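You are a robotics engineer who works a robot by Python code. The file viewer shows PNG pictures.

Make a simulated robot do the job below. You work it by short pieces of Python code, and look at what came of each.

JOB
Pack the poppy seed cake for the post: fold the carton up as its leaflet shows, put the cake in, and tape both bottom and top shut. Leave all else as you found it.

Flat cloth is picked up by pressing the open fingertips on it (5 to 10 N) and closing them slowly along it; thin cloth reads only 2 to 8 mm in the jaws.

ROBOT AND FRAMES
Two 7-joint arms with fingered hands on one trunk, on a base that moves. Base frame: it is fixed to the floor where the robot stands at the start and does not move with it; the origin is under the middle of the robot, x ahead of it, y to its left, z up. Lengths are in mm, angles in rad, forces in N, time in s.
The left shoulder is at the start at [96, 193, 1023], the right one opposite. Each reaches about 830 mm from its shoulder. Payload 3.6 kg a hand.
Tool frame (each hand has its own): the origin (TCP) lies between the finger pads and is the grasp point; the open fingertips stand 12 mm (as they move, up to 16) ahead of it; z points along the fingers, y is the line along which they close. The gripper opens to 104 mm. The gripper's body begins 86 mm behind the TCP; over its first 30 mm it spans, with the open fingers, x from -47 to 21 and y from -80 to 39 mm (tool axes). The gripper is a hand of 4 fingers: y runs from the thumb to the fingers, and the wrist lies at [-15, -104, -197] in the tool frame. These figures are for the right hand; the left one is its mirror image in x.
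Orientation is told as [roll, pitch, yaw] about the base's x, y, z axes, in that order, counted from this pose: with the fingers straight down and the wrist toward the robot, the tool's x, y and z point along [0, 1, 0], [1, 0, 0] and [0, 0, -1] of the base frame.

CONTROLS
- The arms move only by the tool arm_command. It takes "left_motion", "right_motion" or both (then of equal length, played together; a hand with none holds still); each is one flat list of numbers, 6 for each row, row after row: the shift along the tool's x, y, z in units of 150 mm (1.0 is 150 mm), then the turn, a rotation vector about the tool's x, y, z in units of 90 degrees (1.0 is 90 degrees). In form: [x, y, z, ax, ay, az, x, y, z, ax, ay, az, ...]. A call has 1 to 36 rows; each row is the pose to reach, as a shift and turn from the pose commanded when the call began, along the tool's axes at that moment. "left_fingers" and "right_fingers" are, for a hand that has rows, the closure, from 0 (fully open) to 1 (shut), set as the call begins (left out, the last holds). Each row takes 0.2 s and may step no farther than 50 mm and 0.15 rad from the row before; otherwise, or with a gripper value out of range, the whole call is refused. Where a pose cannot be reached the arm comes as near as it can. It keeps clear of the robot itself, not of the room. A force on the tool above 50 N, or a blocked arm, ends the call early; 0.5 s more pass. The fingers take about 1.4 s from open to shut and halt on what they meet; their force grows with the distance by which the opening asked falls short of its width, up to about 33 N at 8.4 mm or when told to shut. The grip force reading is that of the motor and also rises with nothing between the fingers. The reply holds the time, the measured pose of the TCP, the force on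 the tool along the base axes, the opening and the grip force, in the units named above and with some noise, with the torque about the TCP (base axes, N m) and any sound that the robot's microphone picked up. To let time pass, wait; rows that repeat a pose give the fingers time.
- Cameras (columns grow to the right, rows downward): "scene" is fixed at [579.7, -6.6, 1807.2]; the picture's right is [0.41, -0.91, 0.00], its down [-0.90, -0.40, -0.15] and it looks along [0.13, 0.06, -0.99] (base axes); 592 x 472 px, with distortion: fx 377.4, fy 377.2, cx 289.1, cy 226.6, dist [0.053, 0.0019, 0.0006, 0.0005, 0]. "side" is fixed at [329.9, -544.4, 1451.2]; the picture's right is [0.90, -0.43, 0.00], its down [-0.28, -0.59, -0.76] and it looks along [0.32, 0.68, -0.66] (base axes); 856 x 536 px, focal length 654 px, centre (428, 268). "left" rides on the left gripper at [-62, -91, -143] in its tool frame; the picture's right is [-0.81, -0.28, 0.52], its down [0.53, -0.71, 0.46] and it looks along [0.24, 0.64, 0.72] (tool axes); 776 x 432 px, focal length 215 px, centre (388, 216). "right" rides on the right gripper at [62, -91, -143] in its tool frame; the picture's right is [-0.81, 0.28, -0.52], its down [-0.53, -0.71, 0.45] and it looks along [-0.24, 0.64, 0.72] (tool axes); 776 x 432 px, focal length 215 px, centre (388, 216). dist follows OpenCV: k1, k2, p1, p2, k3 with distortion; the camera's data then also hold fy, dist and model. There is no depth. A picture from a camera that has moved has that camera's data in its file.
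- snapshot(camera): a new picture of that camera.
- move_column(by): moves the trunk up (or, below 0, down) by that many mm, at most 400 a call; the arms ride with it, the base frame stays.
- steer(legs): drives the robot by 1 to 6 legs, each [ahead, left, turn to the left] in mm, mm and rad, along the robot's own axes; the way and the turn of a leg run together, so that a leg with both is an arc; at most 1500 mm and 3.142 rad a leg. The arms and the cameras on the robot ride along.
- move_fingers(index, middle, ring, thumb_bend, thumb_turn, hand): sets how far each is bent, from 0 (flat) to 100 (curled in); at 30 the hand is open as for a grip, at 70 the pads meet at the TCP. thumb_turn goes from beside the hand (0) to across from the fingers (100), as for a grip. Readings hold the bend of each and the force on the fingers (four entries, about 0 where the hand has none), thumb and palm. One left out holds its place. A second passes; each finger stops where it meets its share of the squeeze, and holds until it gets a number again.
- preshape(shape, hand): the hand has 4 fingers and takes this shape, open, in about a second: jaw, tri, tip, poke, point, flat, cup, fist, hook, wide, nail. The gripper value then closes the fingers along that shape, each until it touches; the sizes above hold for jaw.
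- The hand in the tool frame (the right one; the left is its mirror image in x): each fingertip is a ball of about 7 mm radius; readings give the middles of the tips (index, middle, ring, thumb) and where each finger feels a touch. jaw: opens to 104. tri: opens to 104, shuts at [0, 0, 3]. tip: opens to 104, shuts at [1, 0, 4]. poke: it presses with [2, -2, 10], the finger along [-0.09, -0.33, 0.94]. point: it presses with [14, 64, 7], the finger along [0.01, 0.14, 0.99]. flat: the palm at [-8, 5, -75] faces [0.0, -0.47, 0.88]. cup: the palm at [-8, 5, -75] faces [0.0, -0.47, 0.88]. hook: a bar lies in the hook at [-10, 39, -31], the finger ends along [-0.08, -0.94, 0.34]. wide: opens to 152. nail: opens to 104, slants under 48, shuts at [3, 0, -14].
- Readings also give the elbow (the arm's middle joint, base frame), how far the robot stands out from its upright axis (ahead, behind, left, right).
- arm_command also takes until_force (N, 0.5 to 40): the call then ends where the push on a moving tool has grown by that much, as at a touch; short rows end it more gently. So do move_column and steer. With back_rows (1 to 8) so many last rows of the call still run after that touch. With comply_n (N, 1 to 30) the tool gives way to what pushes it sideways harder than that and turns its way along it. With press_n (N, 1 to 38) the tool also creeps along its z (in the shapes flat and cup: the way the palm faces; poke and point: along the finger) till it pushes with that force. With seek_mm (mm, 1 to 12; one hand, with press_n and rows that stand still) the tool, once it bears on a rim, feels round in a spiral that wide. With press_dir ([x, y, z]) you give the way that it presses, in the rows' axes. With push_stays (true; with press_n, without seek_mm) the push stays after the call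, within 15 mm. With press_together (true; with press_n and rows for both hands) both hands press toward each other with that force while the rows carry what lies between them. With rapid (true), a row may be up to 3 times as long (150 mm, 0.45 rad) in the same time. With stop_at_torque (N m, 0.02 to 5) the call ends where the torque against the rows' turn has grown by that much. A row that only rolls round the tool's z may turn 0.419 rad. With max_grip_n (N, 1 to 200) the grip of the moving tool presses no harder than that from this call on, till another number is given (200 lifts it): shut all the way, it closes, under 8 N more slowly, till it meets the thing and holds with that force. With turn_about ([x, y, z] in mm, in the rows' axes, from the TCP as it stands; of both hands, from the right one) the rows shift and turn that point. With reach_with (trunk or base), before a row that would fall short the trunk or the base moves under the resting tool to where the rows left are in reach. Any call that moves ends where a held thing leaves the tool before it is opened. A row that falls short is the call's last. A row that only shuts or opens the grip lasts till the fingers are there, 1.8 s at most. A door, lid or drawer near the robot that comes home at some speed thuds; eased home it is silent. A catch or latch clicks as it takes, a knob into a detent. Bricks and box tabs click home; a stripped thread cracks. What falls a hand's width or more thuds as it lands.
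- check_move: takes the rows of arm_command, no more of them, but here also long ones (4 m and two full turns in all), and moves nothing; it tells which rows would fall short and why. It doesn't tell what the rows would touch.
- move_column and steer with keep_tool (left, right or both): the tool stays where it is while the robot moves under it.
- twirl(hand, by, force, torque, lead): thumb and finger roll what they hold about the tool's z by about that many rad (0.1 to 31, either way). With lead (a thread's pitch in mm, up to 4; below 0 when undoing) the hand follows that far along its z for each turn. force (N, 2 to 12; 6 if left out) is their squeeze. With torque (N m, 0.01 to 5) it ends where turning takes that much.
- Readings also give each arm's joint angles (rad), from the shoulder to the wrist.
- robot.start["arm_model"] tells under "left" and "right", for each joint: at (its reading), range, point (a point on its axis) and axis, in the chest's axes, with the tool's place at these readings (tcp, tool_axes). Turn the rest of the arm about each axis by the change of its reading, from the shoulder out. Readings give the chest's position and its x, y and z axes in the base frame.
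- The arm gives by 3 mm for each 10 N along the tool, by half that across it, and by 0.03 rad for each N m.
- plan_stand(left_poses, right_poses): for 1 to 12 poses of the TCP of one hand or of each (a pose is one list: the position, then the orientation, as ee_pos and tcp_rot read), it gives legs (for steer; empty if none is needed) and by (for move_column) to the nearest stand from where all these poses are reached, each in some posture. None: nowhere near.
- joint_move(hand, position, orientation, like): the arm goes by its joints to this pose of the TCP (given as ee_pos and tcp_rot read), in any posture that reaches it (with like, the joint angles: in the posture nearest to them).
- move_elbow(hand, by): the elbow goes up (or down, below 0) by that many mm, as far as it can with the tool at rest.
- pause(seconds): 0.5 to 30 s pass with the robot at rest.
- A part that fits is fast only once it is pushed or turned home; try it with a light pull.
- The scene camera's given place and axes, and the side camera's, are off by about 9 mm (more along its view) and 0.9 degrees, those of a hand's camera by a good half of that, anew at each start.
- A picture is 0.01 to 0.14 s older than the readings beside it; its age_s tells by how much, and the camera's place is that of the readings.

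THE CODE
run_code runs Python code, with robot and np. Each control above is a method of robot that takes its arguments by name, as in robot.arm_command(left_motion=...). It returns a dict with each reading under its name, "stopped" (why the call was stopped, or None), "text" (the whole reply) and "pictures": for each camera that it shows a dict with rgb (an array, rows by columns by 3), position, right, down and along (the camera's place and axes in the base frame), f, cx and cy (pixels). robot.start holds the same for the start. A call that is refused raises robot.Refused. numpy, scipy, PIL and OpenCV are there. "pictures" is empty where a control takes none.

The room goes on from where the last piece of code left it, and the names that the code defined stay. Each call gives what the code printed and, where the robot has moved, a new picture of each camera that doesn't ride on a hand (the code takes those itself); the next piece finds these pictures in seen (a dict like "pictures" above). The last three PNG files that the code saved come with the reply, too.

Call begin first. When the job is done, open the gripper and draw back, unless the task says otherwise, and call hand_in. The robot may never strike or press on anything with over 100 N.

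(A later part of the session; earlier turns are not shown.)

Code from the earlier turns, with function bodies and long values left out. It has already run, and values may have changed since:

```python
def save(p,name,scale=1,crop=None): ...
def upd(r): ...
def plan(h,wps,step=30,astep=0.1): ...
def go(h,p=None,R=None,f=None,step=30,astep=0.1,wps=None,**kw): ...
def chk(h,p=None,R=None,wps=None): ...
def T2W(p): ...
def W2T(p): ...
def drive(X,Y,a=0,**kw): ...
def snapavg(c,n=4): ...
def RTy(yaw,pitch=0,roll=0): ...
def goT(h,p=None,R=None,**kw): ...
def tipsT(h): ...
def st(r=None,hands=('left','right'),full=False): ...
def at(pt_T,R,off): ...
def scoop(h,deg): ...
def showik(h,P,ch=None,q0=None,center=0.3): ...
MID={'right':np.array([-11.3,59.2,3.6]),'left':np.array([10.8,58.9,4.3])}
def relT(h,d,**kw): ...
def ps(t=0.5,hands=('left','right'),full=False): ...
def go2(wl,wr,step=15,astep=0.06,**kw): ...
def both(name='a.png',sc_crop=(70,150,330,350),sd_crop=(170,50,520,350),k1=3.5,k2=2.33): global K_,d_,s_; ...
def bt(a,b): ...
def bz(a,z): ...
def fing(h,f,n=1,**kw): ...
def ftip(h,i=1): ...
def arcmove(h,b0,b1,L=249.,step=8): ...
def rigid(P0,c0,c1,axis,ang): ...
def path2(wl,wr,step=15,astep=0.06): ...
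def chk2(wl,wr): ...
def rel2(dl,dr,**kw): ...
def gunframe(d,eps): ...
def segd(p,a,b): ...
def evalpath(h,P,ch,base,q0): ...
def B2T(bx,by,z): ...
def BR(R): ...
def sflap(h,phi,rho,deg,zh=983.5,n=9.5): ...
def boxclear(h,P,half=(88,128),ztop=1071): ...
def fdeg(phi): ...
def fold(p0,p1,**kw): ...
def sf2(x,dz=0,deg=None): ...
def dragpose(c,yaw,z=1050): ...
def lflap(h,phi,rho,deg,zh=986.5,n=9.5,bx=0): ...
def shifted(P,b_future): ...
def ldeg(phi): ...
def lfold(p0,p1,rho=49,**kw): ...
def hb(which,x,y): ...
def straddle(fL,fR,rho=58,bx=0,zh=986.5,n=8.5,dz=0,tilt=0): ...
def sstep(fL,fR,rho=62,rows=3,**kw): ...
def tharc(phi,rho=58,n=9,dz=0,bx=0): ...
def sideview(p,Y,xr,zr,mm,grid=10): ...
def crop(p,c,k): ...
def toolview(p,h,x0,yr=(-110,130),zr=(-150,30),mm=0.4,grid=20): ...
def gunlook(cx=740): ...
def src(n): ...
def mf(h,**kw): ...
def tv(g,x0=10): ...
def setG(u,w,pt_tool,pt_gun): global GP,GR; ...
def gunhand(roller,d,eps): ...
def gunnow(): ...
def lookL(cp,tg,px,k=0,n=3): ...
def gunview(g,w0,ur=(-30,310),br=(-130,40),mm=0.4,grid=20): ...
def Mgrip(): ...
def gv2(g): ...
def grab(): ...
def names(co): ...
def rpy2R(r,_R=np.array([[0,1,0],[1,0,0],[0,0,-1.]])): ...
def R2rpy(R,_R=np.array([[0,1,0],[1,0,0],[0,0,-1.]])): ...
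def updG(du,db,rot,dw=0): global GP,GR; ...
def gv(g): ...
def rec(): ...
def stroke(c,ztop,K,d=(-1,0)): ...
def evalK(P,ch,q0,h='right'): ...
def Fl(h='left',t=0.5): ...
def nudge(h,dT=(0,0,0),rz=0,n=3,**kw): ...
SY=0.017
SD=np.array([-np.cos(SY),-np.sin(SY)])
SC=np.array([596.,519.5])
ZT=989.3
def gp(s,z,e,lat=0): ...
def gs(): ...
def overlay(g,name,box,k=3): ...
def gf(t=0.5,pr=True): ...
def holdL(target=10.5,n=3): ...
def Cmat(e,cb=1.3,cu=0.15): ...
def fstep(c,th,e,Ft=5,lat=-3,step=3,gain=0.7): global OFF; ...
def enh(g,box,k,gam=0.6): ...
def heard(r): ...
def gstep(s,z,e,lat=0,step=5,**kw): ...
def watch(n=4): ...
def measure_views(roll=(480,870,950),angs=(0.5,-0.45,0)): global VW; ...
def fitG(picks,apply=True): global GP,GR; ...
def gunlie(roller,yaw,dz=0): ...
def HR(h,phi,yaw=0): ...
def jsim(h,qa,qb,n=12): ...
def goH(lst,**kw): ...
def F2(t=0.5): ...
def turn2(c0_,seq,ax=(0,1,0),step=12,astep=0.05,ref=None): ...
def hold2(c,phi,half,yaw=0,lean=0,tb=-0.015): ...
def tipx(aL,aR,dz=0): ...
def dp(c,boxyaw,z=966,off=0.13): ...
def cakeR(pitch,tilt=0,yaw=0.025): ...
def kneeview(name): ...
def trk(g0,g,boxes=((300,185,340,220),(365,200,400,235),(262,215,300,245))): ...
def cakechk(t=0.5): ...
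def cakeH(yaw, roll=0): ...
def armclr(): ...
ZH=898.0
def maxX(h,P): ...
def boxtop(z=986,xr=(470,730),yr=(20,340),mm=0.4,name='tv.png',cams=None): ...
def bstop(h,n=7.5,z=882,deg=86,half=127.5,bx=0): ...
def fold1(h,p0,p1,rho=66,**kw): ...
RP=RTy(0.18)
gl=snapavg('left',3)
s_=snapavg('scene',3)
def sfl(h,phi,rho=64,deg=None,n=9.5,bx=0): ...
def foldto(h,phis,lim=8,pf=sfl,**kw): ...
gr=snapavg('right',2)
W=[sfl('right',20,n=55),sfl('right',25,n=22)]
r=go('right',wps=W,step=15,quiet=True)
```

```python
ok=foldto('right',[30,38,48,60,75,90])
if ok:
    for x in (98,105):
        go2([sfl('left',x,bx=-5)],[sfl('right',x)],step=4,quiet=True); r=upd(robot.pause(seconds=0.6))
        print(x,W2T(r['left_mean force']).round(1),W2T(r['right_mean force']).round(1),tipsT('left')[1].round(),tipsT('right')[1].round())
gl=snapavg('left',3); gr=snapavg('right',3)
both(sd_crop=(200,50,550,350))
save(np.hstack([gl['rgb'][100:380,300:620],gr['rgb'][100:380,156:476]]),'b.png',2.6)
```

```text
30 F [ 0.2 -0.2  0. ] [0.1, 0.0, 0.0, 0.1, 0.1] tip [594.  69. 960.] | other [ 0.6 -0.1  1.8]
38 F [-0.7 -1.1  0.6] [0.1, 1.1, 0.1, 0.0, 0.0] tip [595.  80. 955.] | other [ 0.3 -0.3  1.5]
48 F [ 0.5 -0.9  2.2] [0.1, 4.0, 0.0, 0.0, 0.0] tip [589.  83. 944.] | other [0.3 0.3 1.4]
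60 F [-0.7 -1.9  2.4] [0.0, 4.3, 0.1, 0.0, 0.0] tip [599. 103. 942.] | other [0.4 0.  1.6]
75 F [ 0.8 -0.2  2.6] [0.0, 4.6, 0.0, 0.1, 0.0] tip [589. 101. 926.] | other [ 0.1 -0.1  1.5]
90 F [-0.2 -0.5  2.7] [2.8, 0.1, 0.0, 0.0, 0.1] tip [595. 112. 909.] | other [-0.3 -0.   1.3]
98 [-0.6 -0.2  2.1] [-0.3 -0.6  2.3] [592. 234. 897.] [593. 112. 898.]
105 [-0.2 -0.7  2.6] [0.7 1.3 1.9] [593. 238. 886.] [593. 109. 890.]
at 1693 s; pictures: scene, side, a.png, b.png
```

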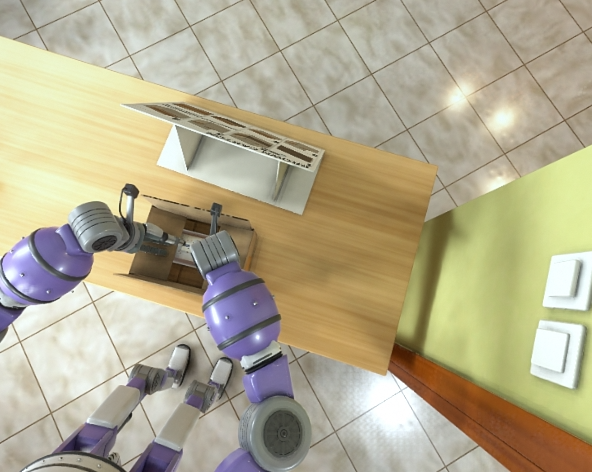

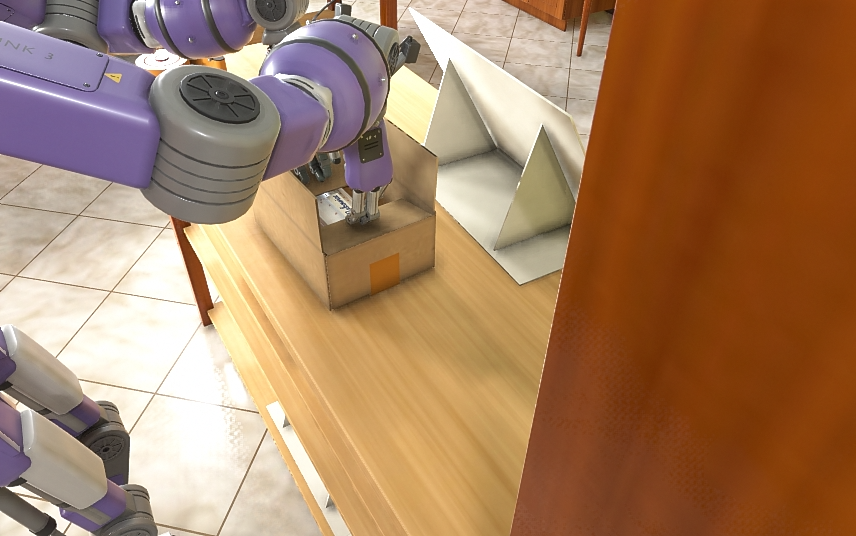

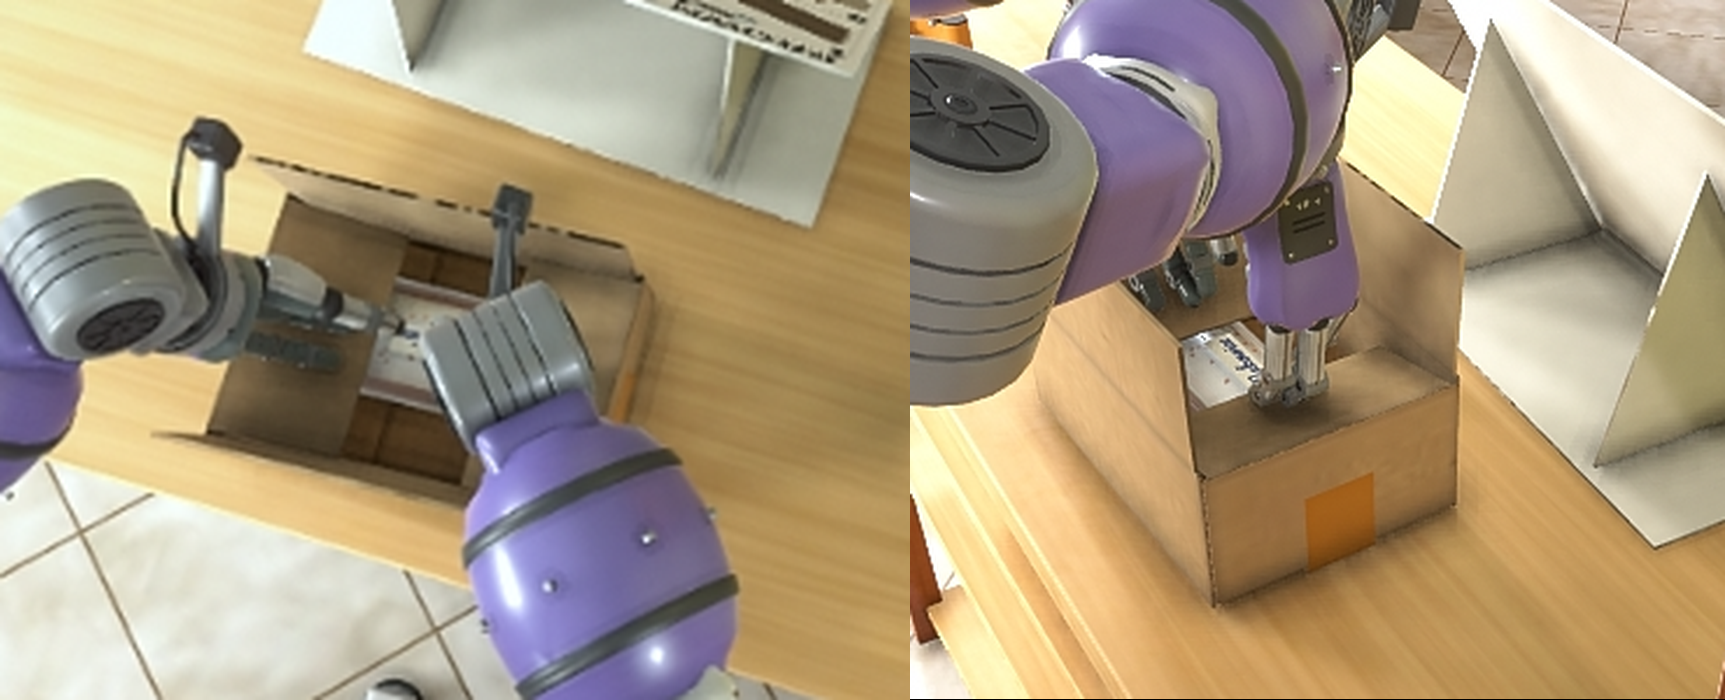

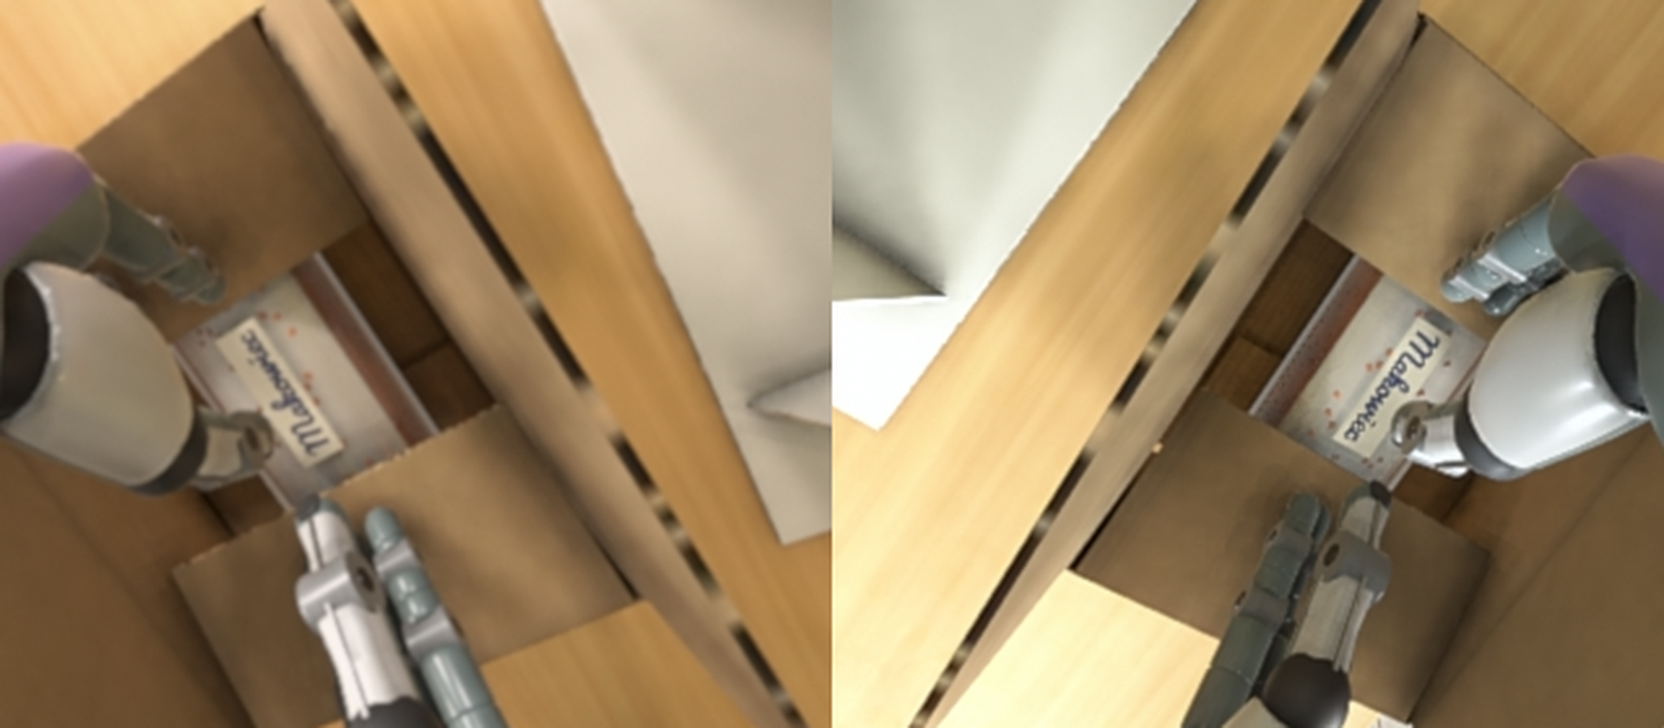

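```python
go2([sfl('left',107,bx=-5)],[sfl('right',109)],step=2,quiet=True); r=upd(robot.pause(seconds=6))
print(W2T(r['left_mean force']).round(1),W2T(r['right_mean force']).round(1),tipsT('left')[1].round(),tipsT('right')[1].round())
for x in (95,85,75,65):
    go2([sfl('left',x,bx=-5)],[sfl('right',x)],step=4,quiet=True); r=upd(robot.pause(seconds=0.5))
    print(x,W2T(r['left_mean force']).round(1),W2T(r['right_mean force']).round(1),r['left_finger forces'][:3],r['right_finger forces'][:3])
rel2([0,25,50],[0,-25,50],step=12,quiet=True)
rel2([0,110,30],[0,-130,30],step=20,quiet=True); ps(1)
gl=snapavg('left',3); gr=snapavg('right',3)
both(sd_crop=(200,50,550,350))
save(np.hstack([gl['rgb'][120:400,300:620],gr['rgb'][120:400,156:476]]),'b.png',2.6)
```

```text
[ 0.6 -0.5  1.8] [-0.1  0.6  2. ] [592. 237. 885.] [591. 110. 889.]
95 [ 0.1 -0.   1.5] [-0.6  0.7  1.8] [0.0, 0.0, 0.0] [0.1, 0.8, 0.1]
85 [0.3 0.4 0.6] [-0.1 -0.3  0.4] [0.1, 0.1, 0.0] [0.1, 0.4, 0.0]
75 [-0.1  0.4  0.2] [-0.3  0.1  0.1] [0.0, 0.0, 0.0] [0.0, 0.0, 0.0]
65 [-0.   0.1  0. ] [-0.4  0.   0.1] [0.1, 0.1, 0.0] [0.0, 0.0, 0.0]
t 1711.9  baseT [103.75 197.58  -0.  ] trunk [-536.0, 0.0]
  L pT [ 594.9  351.7 1067.3] rpyT [-0.004  1.025  1.615] F [-0.   0.5  0.1] M [-0.01 -0.02  0.02] gap 48.8 g 0.1 ff [0.1, 0.0, 0.0, 0.1, 0.0, 0.0]
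  R pT [ 604.4  -27.8 1067.3] rpyT [-0.004  1.022 -1.53 ] F [-0.1 -0.   0.1] M [-0.02  0.01  0.01] gap 50.9 g 0.1 ff [0.0, 0.0, 0.1, 0.0, 0.1, 0.1]
   stops so far : 3
at 1712 s; pictures: scene, side, a.png, b.png
```

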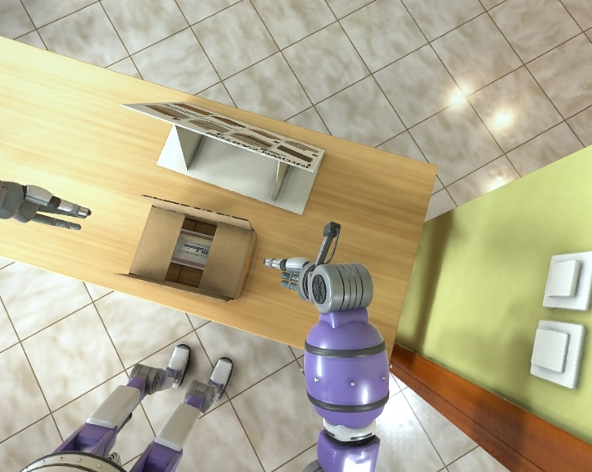

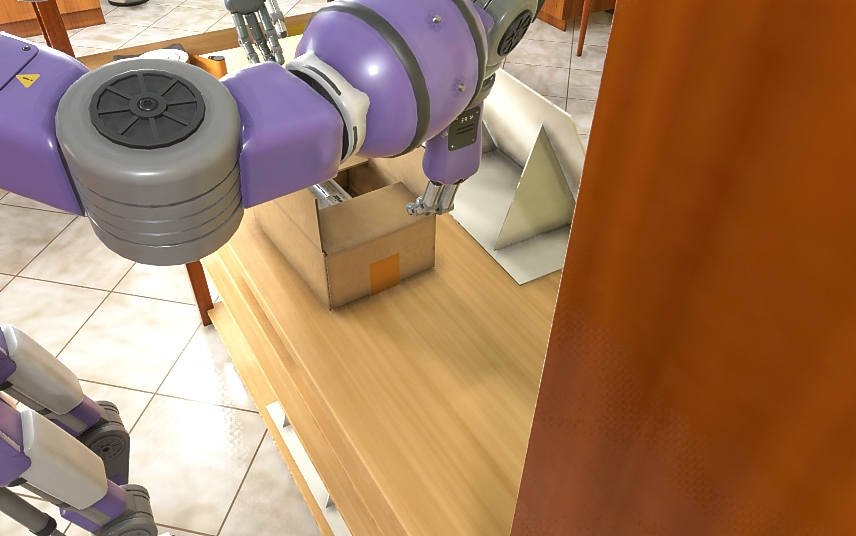

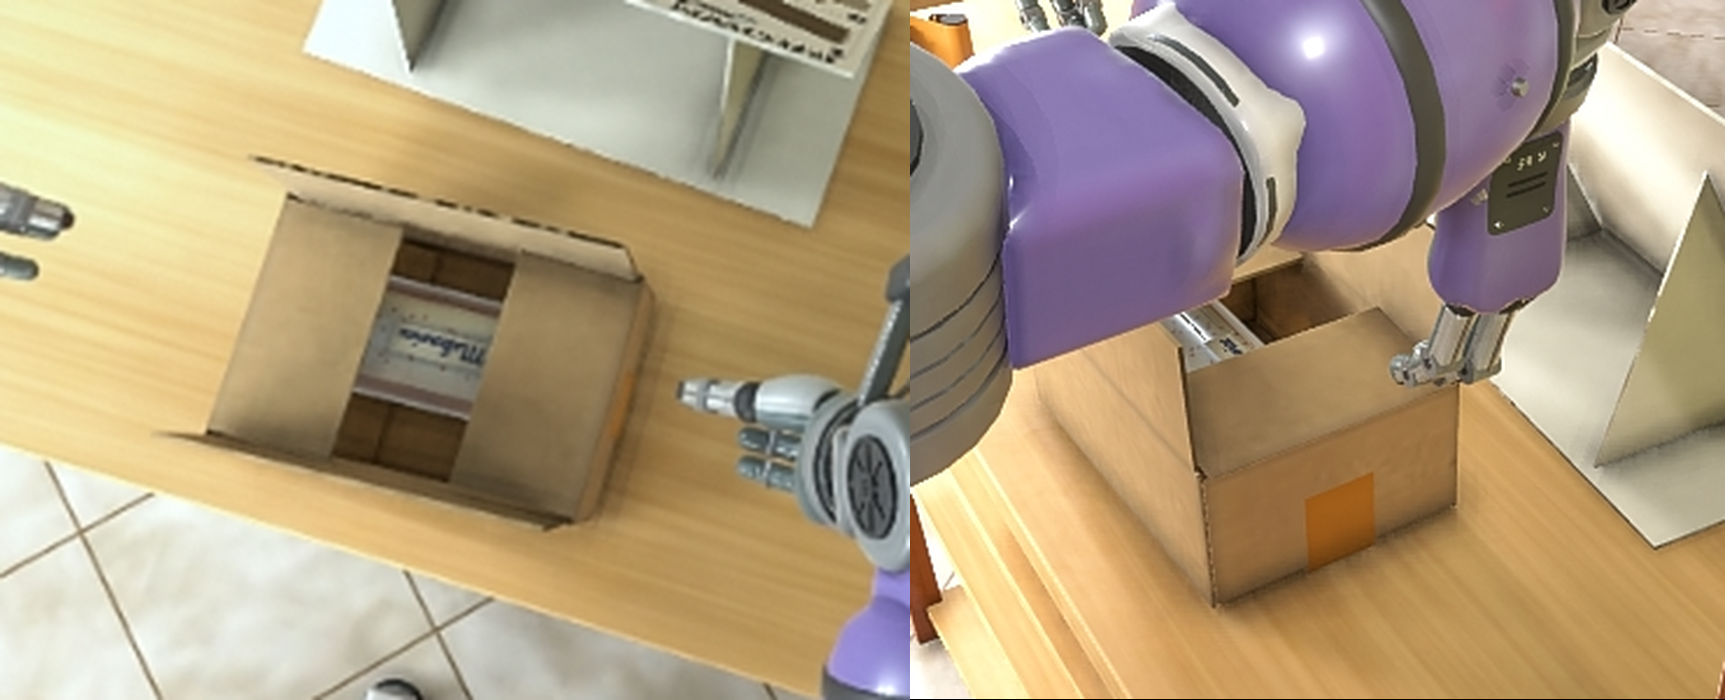

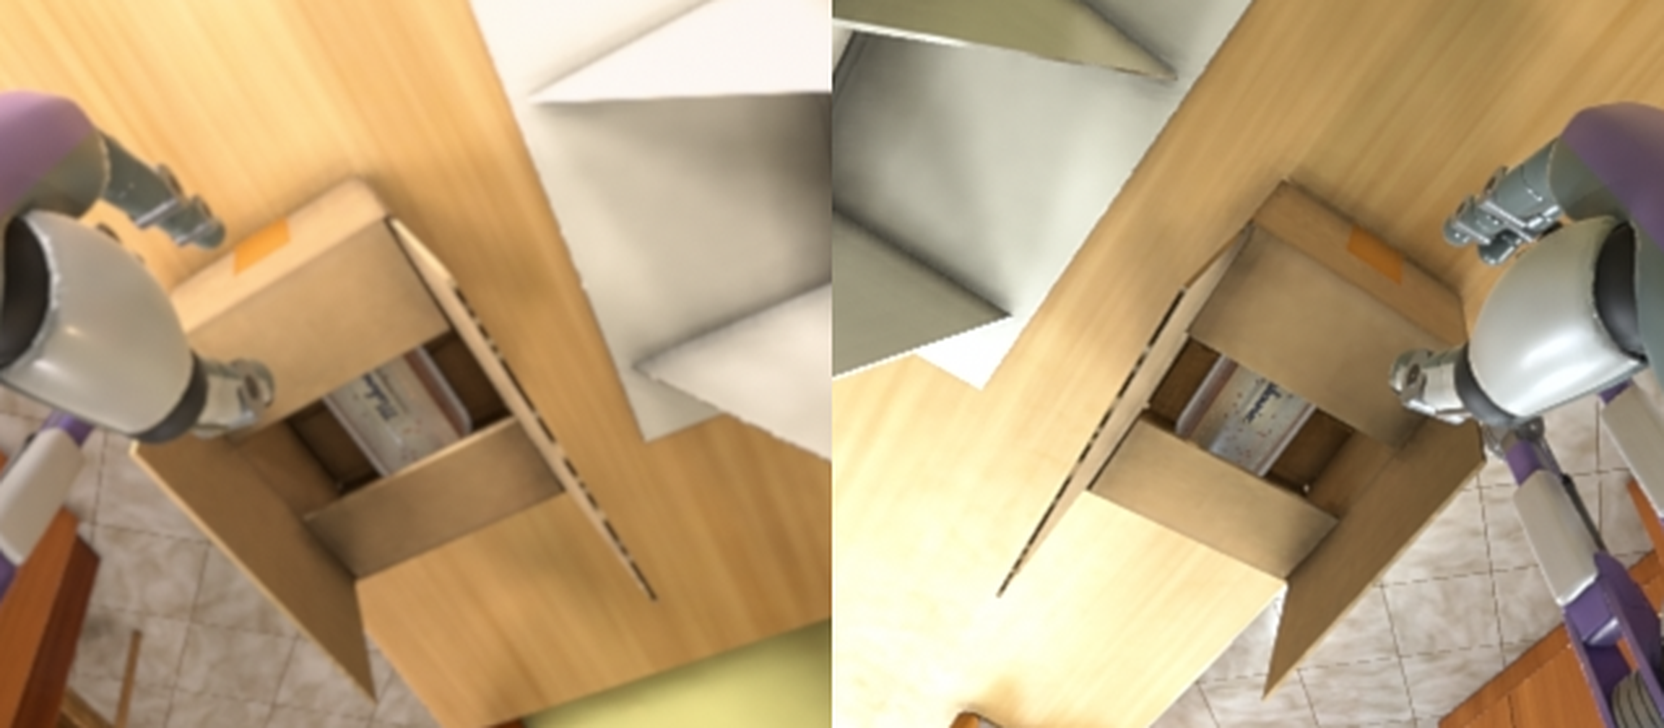

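```python
boxtop(986,(470,730),(20,340),0.35)
for h in ('left','right'): upd(robot.preshape(shape='jaw',hand=h))
rel2([0,0,15],[-30,-30,10],step=20,quiet=True)
drive(100,320,0,keep_tool='right')
def dpl(c,boxyaw,z=967,off=-0.08,d=86):
    return (T2W([c[0]-d*np.cos(boxyaw),c[1]-d*np.sin(boxyaw),z]),RTy(boxyaw+off))
P0=dpl((589.5,171),0.06); 
W=[(T2W([540,380,1090]),RTy(-0.3,0,-0.3)),(P0[0]+[0,0,75],P0[1])]
DP=[P0,dpl((590,220),-0.25,off=-0.12),dpl((592,310),-0.8,off=-0.15),dpl((594,420),-1.3,off=-0.17),dpl((595,520),-np.pi/2,off=-0.17)]
print(chk('left',wps=W)[:120],boxclear('left',plan('left',W),ztop=987),maxX('left',plan('left',W)))
showik('left',W+DP); st(full=True)
```

```text
drive None [ 95.239 324.573  -0.001]
every row is in reach
left fingertips at the last pose, as now bent (base frame): [[539.0, 221.0, 1040.0], [538.0, 238.0 43.19999999999982 668.7212478846619
l err 0.0 0.0 q [ 1.19  0.79 -1.09  2.03  1.   -1.18  0.94] elb [ 313.  721. 1211.] wr [ 462.  480. 1274.]
l err 0.0 0.0 q [ 1.56 -0.05 -1.68  1.62  0.8  -1.56  1.71] elb [ 406.  471. 1270.] wr [ 400.  183. 1239.]
l err 0.0 0.0 q [ 1.28 -0.05 -1.62  1.53  0.52 -1.55  1.61] elb [ 382.  471. 1188.] wr [ 400.  183. 1164.]
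l err 0.0 0.0 q [ 1.2   0.29 -1.51  1.82  0.5  -1.34  1.2 ] elb [ 370.  579. 1169.] wr [ 415.  293. 1164.]
l err 0.0 0.0 q [ 1.14  0.72 -1.34  1.82  1.07 -0.89  0.13] elb [ 318.  702. 1187.] wr [ 483.  465. 1164.]
l err 0.0 0.0 q [ 1.08  0.76 -1.05  1.33  1.72 -1.21 -1.12] elb [ 307.  714. 1186.] wr [ 575.  608. 1164.]
l err 0.0 0.0 q [ 1.23  0.65 -1.05  0.73  1.8  -1.57 -1.76] elb [ 342.  684. 1209.] wr [ 627.  706. 1164.]
t 1717.8  baseT [ 95.24 324.57  -0.  ] trunk [-536.0, 0.0]
  L pT [ 591.6  476.5 1081.8] rpyT [-0.001  1.025  1.617] F [-0.7 -0.6 -0.5] M [ 0.01  0.03 -0.03] gap 95.3 g 0.0 ff [0.0, 0.1, 0.0, 0.0, 0.0, 0.0]
     q [1.019, 0.637, -0.592, 1.504, 1.29, -1.791, 2.189] elbowT [ 320.  686. 1170.] tips [[-5.7, 58.1, 3.2], [11.1, 58.2, 3.8], [27.4, 59.6, -0.1], [-0.8, -59.3, 1.4]] [31.0, 30.0, 30.0, 35.0, 97.0]
  R pT [ 574.4  -55.9 1076.8] rpyT [-0.006  1.022 -1.53 ] F [-0.3  0.  -0.1] M [ 0.04 -0.01 -0.01] gap 101.1 g 0.0 ff [0.0, 0.1, 0.1, 0.0, 0.0, 0.0]
     q [1.312, 1.009, -1.037, 0.993, 1.667, -1.679, 1.48] elbowT [ 278. -119. 1258.] tips [[6.9, 58.4, 2.5], [-10.6, 59.0, 4.0], [-28.0, 59.9, 0.3], [0.2, -60.1, 2.4]] [31.0, 30.0, 30.0, 30.0, 97.0]
   stops so far : 3
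at 1718 s; pictures: scene, side, tv.png
```

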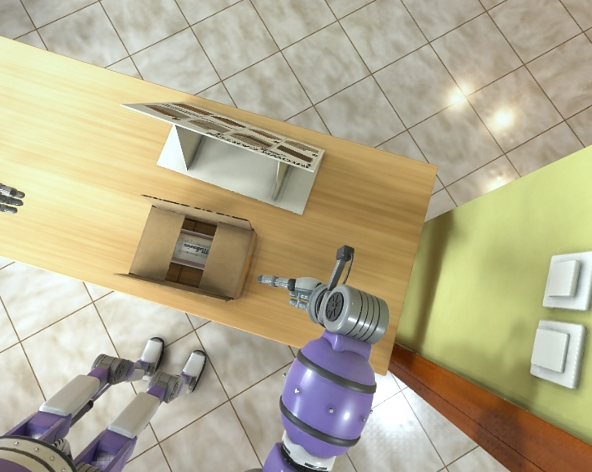

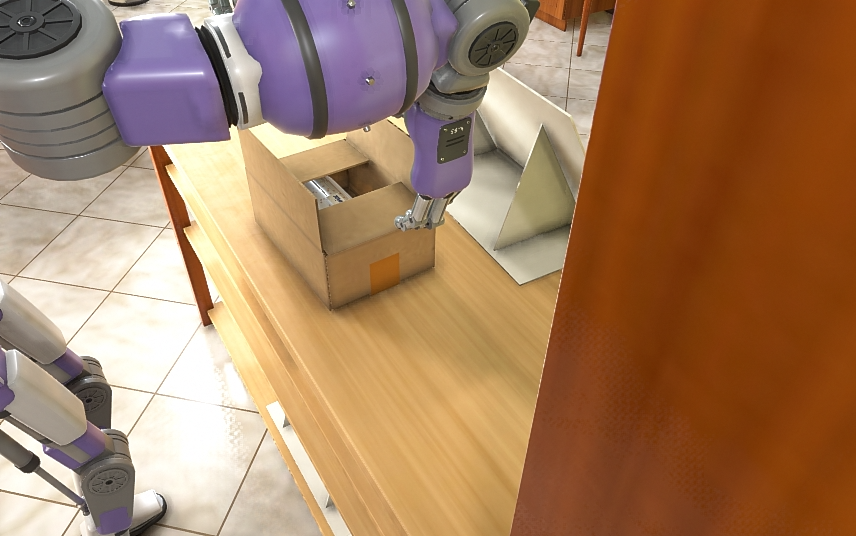

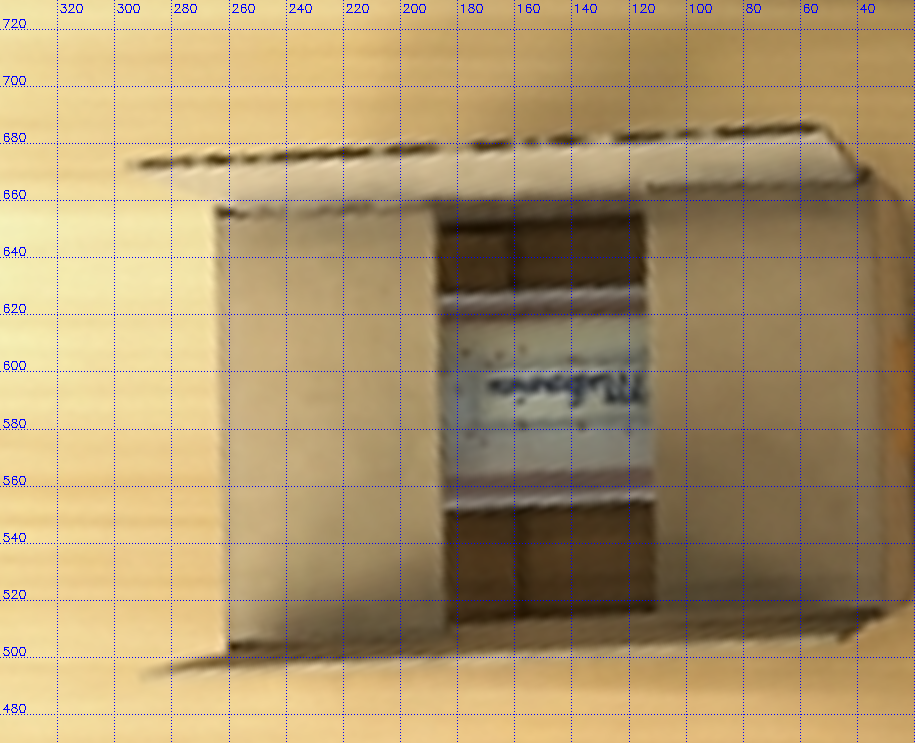

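```python
P0=dpl((589,171),0.055,d=88)
r=go('left',wps=[W[0],(P0[0]+[0,0,75],P0[1])],f=0.5,step=20,quiet=True); print(r['stopped'])
r=go('left',*P0,step=8,quiet=True,until_force=3); print(r['stopped'],tipsT('left').round())
r=fing('left',0.85,3); r=fing('left',1.0,3,max_grip_n=18); ps(0.5,['left'],True)
r=go('left',wps=[dpl((590,220),-0.25,z=968,off=-0.12,d=89)],step=6,astep=0.03,quiet=True); ps(0.5,['left'])
both(sc_crop=(40,130,300,330),sd_crop=(170,20,520,320))
```

```text
None
None [[533. 160. 963.]
 [535. 176. 962.]
 [535. 194. 965.]
 [468. 167. 964.]]
t 1734.6  baseT [ 95.22 324.37  -0.  ] trunk [-536.0, 0.0]
  L pT [502.  166.7 966.9] rpyT [ 0.001 -0.002 -0.028] F [0.6 1.3 0.2] M [ 0.06 -0.02 -0.07] gap 0.1 g 18.4 ff [9.2, 4.8, 4.0, 0.1, 16.9, 0.0]
     q [1.215, -0.045, -1.562, 1.55, 0.452, -1.58, 1.55] elbowT [ 373.  472. 1176.] tips [[-7.9, 6.3, 4.0], [11.2, 5.3, 4.1], [27.2, 3.2, 1.7], [-0.8, -7.4, 2.9]] [70.0, 71.0, 71.0, 70.0, 100.0]
   left_touch : [[-8.1, 1.2, 3.3], [10.3, -0.3, 3.7], [26.7, -2.8, 0.8], [-0.1, -2.7, 3.4]]
   stops so far : 3
t 1738.1  baseT [ 95.22 324.37  -0.  ] trunk [-536.0, 0.0]
  L pT [504.8 242.5 966.9] rpyT [-0.003  0.002 -0.368] F [-0.2 -0.4 -0.4] M [-0.01  0.01 -0.01] gap 0.1 g 18.8 ff [10.8, 3.5, 3.1, 0.0, 17.3, 0.0]
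   left_touch : [[-7.8, 1.8, 3.8], [10.7, -1.0, 4.5], [26.3, -2.6, -0.4], [-1.7, -3.1, 4.1]]
   stops so far : 3
at 1738 s; pictures: scene, side, a.png
```

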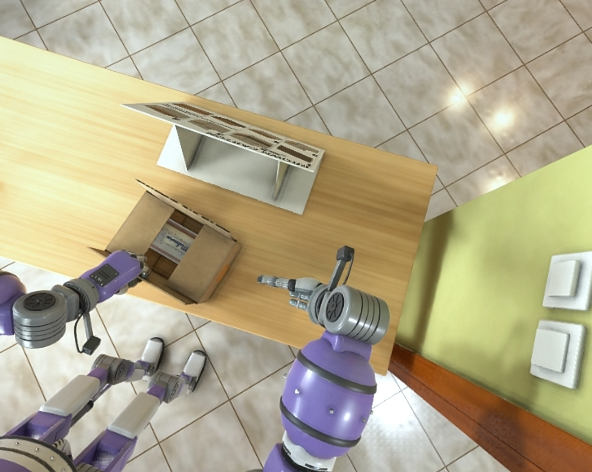

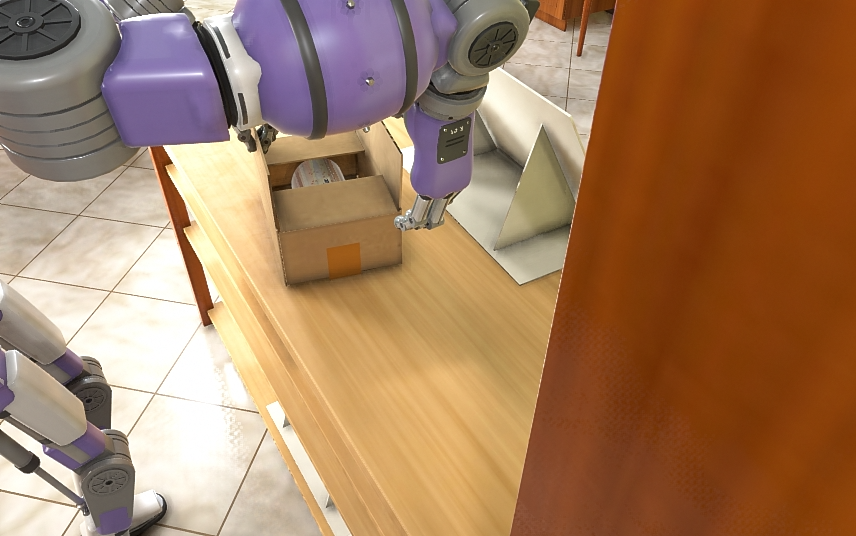

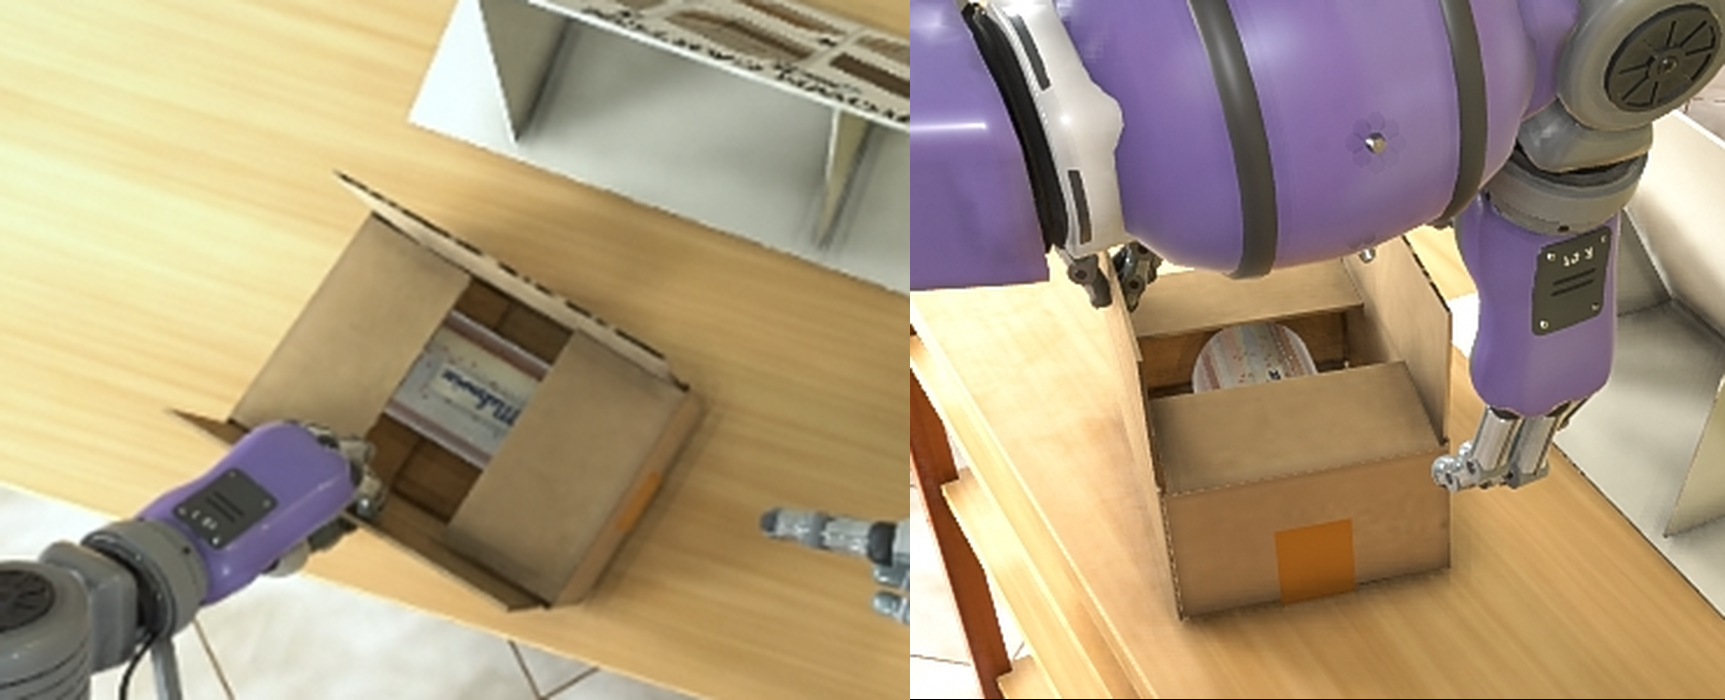

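```python
print(bz((1182,620),800),bz((1450,567),800))
r=go('left',wps=[dpl((590,310),-0.8,z=967.5,off=-0.12,d=91)],step=7,astep=0.035,quiet=True); ps(0.5,['left'])
r=relT('right',[-70,30,10],step=20,quiet=True)
r=drive(140,460,0,keep_tool='left'); st()
both(sc_crop=(10,120,270,320),sd_crop=(150,0,500,300))
```

```text
[474.3 122.1 800. ] [643.7  80.  800. ]
t 1743.1  baseT [ 95.22 324.37  -0.  ] trunk [-536.0, 0.0]
  L pT [525.5 375.2 968.1] rpyT [ 0.001 -0.002 -0.919] F [ 1.1 -0.7 -2.1] M [-0.03 -0.02 -0.03] gap 0.1 g 18.0 ff [10.7, 4.0, 3.2, 0.1, 17.1, 0.0]
   left_touch : [[-6.6, 2.1, 4.0], [10.3, 0.0, 4.7], [27.4, -3.0, -0.9], [-0.2, -2.7, 2.9]]
   stops so far : 3
drive None [141.884 459.442   0.002]
t 1748.3  baseT [141.88 459.44   0.  ] trunk [-536.0, 0.0]
  L pT [526.5 375.  967.6] rpyT [ 0.     0.001 -0.92 ] F [ 0.   1.2 -2.9] M [ 0.03 -0.   -0.01] gap 0.1 g 18.2 ff [11.2, 4.2, 1.8, 0.1, 18.0, 0.0]
  R pT [ 548.5  110.2 1089.2] rpyT [-0.006  1.022 -1.53 ] F [-0.8 -0.2 -0.6] M [-0.01 -0.05  0.01] gap 101.1 g 0.1 ff [0.1, 0.0, 0.0, 0.1, 0.0, 0.0]
   left_touch : [[-6.6, 1.8, 4.1], [10.3, 0.5, 5.1], [27.6, -1.9, -0.9], [-0.8, -1.1, 2.7]]
   stops so far : 3
at 1748 s; pictures: scene, side, a.png
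```

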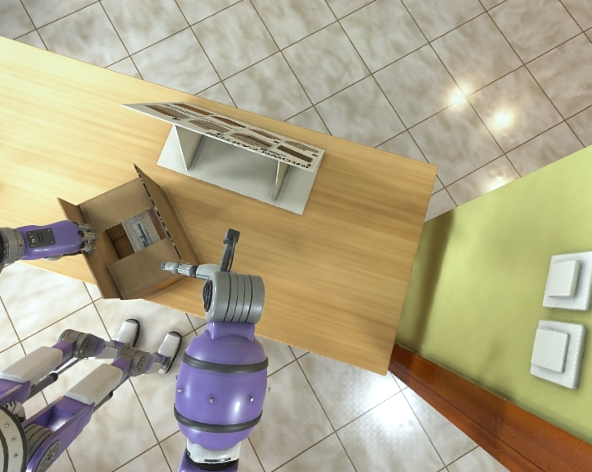

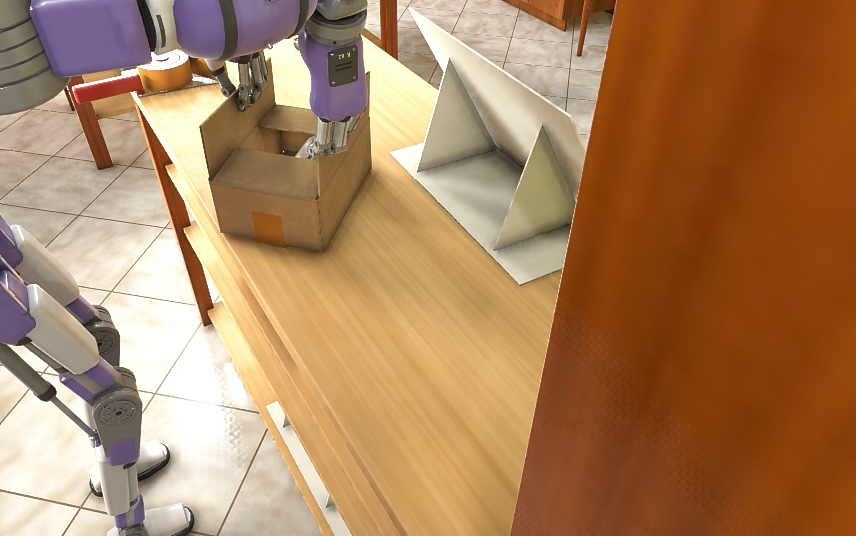

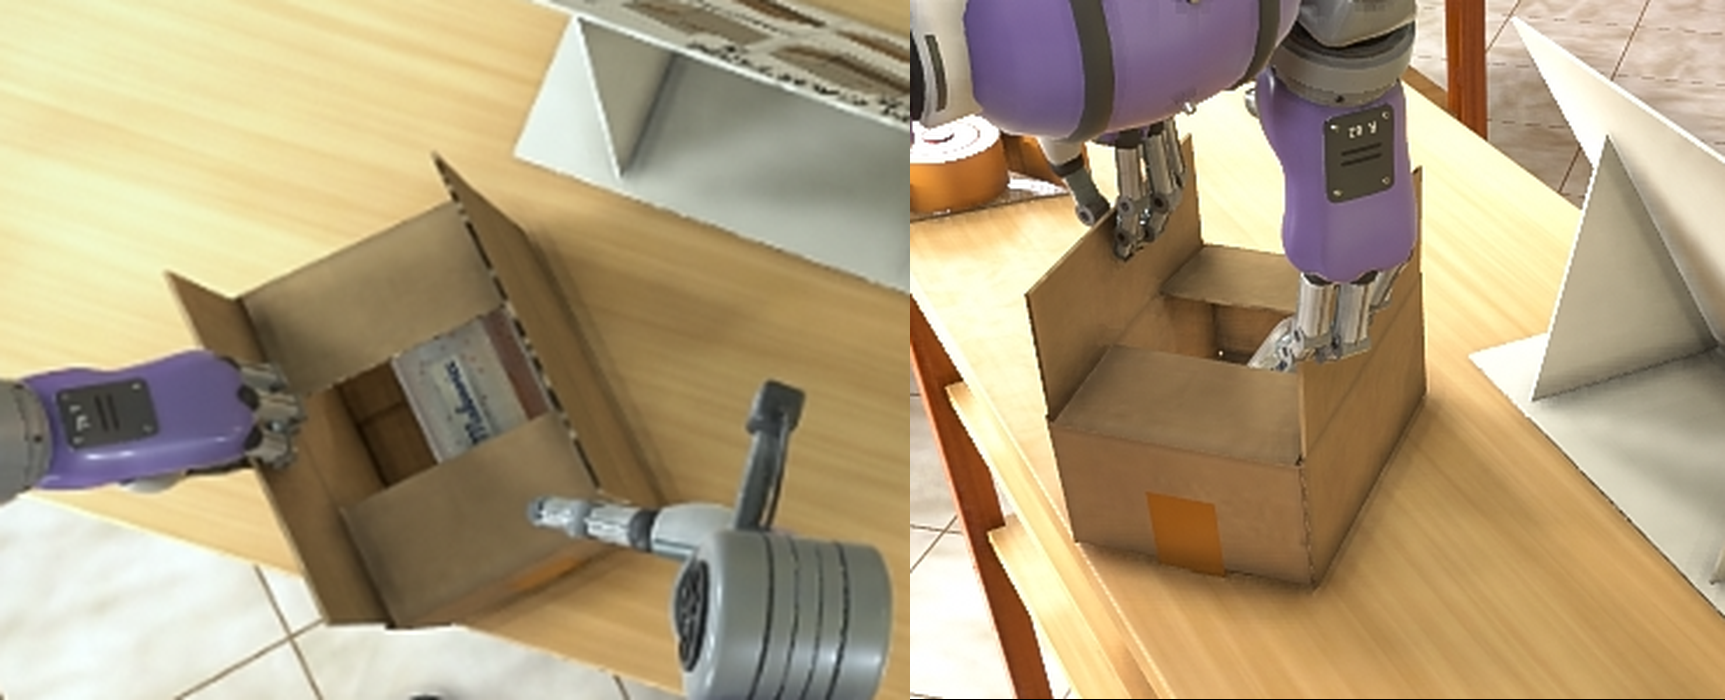

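```python
print(bz((1082,548),800),bz((1313,588),800),bz((1425,398),800))
r=go('left',wps=[dpl((594,415),-1.3,z=966.5,off=-0.12,d=92),dpl((595,515),-np.pi/2,z=966.5,off=-0.12,d=92)],step=7,astep=0.035,quiet=True); ps(0.5,['left'],True)
both(sc_crop=(0,110,200,310),sd_crop=(130,0,430,220),k1=3.5,k2=3)
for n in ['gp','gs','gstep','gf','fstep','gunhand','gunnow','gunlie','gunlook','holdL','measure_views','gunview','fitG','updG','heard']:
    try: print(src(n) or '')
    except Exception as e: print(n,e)
print(GP,GR,SC,SD,SY,ZT)
```

```text
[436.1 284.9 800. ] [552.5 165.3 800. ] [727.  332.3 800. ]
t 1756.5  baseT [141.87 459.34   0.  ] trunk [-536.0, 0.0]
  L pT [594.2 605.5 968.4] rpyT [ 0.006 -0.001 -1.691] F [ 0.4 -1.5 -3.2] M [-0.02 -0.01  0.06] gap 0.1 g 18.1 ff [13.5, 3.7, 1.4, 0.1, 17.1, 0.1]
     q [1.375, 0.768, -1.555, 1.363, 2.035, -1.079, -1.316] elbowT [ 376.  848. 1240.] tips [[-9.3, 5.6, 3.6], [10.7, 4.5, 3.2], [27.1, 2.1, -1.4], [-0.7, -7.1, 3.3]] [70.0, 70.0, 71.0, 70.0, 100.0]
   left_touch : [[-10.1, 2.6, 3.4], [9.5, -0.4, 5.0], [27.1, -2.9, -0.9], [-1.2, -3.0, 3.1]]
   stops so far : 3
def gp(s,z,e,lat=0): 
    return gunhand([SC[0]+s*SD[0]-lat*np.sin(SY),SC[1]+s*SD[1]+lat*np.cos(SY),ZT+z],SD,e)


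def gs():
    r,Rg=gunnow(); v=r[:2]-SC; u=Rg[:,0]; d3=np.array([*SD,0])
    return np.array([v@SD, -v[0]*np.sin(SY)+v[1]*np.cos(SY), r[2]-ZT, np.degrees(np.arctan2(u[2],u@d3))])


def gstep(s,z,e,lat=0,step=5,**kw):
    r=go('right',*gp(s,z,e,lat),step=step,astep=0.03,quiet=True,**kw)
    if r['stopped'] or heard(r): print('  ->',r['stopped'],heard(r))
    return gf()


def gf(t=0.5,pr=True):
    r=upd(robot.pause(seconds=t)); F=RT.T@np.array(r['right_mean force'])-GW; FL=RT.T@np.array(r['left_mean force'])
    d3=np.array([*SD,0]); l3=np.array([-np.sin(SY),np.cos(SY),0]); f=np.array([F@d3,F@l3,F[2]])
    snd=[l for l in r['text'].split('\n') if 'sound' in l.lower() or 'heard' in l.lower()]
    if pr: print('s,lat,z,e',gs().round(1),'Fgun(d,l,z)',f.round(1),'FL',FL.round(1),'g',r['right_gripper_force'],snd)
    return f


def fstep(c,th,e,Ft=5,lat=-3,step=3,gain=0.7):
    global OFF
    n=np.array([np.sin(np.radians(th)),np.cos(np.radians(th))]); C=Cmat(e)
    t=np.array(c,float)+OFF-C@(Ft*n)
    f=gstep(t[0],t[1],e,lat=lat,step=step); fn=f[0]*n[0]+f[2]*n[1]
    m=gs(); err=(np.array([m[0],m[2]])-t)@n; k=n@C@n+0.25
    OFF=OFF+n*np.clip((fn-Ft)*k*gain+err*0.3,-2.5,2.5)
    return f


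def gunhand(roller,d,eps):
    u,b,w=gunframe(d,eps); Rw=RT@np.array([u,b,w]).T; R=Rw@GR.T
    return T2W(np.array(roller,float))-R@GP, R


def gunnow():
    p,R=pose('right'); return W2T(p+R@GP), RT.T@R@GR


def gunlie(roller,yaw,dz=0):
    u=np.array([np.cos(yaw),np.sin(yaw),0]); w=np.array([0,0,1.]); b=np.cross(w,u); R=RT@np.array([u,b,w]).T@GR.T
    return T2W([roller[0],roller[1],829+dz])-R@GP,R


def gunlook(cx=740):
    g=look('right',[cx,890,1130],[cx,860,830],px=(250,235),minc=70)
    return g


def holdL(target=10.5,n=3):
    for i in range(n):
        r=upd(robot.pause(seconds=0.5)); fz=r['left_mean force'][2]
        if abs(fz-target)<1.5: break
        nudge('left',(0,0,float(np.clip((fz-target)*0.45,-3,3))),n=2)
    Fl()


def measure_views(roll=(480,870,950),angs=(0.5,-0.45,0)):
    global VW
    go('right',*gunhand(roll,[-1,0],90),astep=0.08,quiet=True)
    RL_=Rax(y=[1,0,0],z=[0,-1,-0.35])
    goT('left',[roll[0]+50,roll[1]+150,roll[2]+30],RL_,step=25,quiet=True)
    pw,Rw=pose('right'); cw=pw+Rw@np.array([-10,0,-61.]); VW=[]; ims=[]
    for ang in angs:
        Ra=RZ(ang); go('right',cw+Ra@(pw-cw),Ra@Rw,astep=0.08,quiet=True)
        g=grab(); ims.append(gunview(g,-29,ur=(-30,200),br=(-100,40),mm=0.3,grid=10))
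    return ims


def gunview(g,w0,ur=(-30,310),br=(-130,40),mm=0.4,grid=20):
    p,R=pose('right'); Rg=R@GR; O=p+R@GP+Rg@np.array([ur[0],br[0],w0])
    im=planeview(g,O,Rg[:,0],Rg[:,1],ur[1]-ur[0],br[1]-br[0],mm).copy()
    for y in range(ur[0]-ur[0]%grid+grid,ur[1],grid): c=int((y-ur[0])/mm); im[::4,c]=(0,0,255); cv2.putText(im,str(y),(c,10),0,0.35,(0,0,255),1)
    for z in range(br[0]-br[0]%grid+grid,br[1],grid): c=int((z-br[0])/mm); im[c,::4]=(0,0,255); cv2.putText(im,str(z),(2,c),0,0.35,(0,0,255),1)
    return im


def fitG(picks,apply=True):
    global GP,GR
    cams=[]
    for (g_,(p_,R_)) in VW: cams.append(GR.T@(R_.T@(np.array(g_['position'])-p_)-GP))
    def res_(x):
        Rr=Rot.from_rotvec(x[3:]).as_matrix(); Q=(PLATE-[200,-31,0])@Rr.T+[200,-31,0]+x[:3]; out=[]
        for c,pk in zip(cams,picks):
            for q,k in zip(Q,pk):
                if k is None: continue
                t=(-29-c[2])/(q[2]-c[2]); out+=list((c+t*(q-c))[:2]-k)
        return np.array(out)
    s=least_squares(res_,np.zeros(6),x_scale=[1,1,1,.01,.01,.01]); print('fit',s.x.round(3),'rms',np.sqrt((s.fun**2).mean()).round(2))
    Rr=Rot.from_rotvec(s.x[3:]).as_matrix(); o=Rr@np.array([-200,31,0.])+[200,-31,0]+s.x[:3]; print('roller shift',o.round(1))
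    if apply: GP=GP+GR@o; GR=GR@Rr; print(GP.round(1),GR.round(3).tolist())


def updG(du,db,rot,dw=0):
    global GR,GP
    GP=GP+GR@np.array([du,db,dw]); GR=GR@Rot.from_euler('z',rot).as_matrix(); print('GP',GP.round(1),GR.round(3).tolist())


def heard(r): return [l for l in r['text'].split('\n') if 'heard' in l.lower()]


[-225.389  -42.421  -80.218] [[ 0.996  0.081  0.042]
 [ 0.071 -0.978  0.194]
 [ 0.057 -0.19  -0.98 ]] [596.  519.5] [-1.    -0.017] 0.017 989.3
at 1756 s; pictures: scene, side, a.png
```

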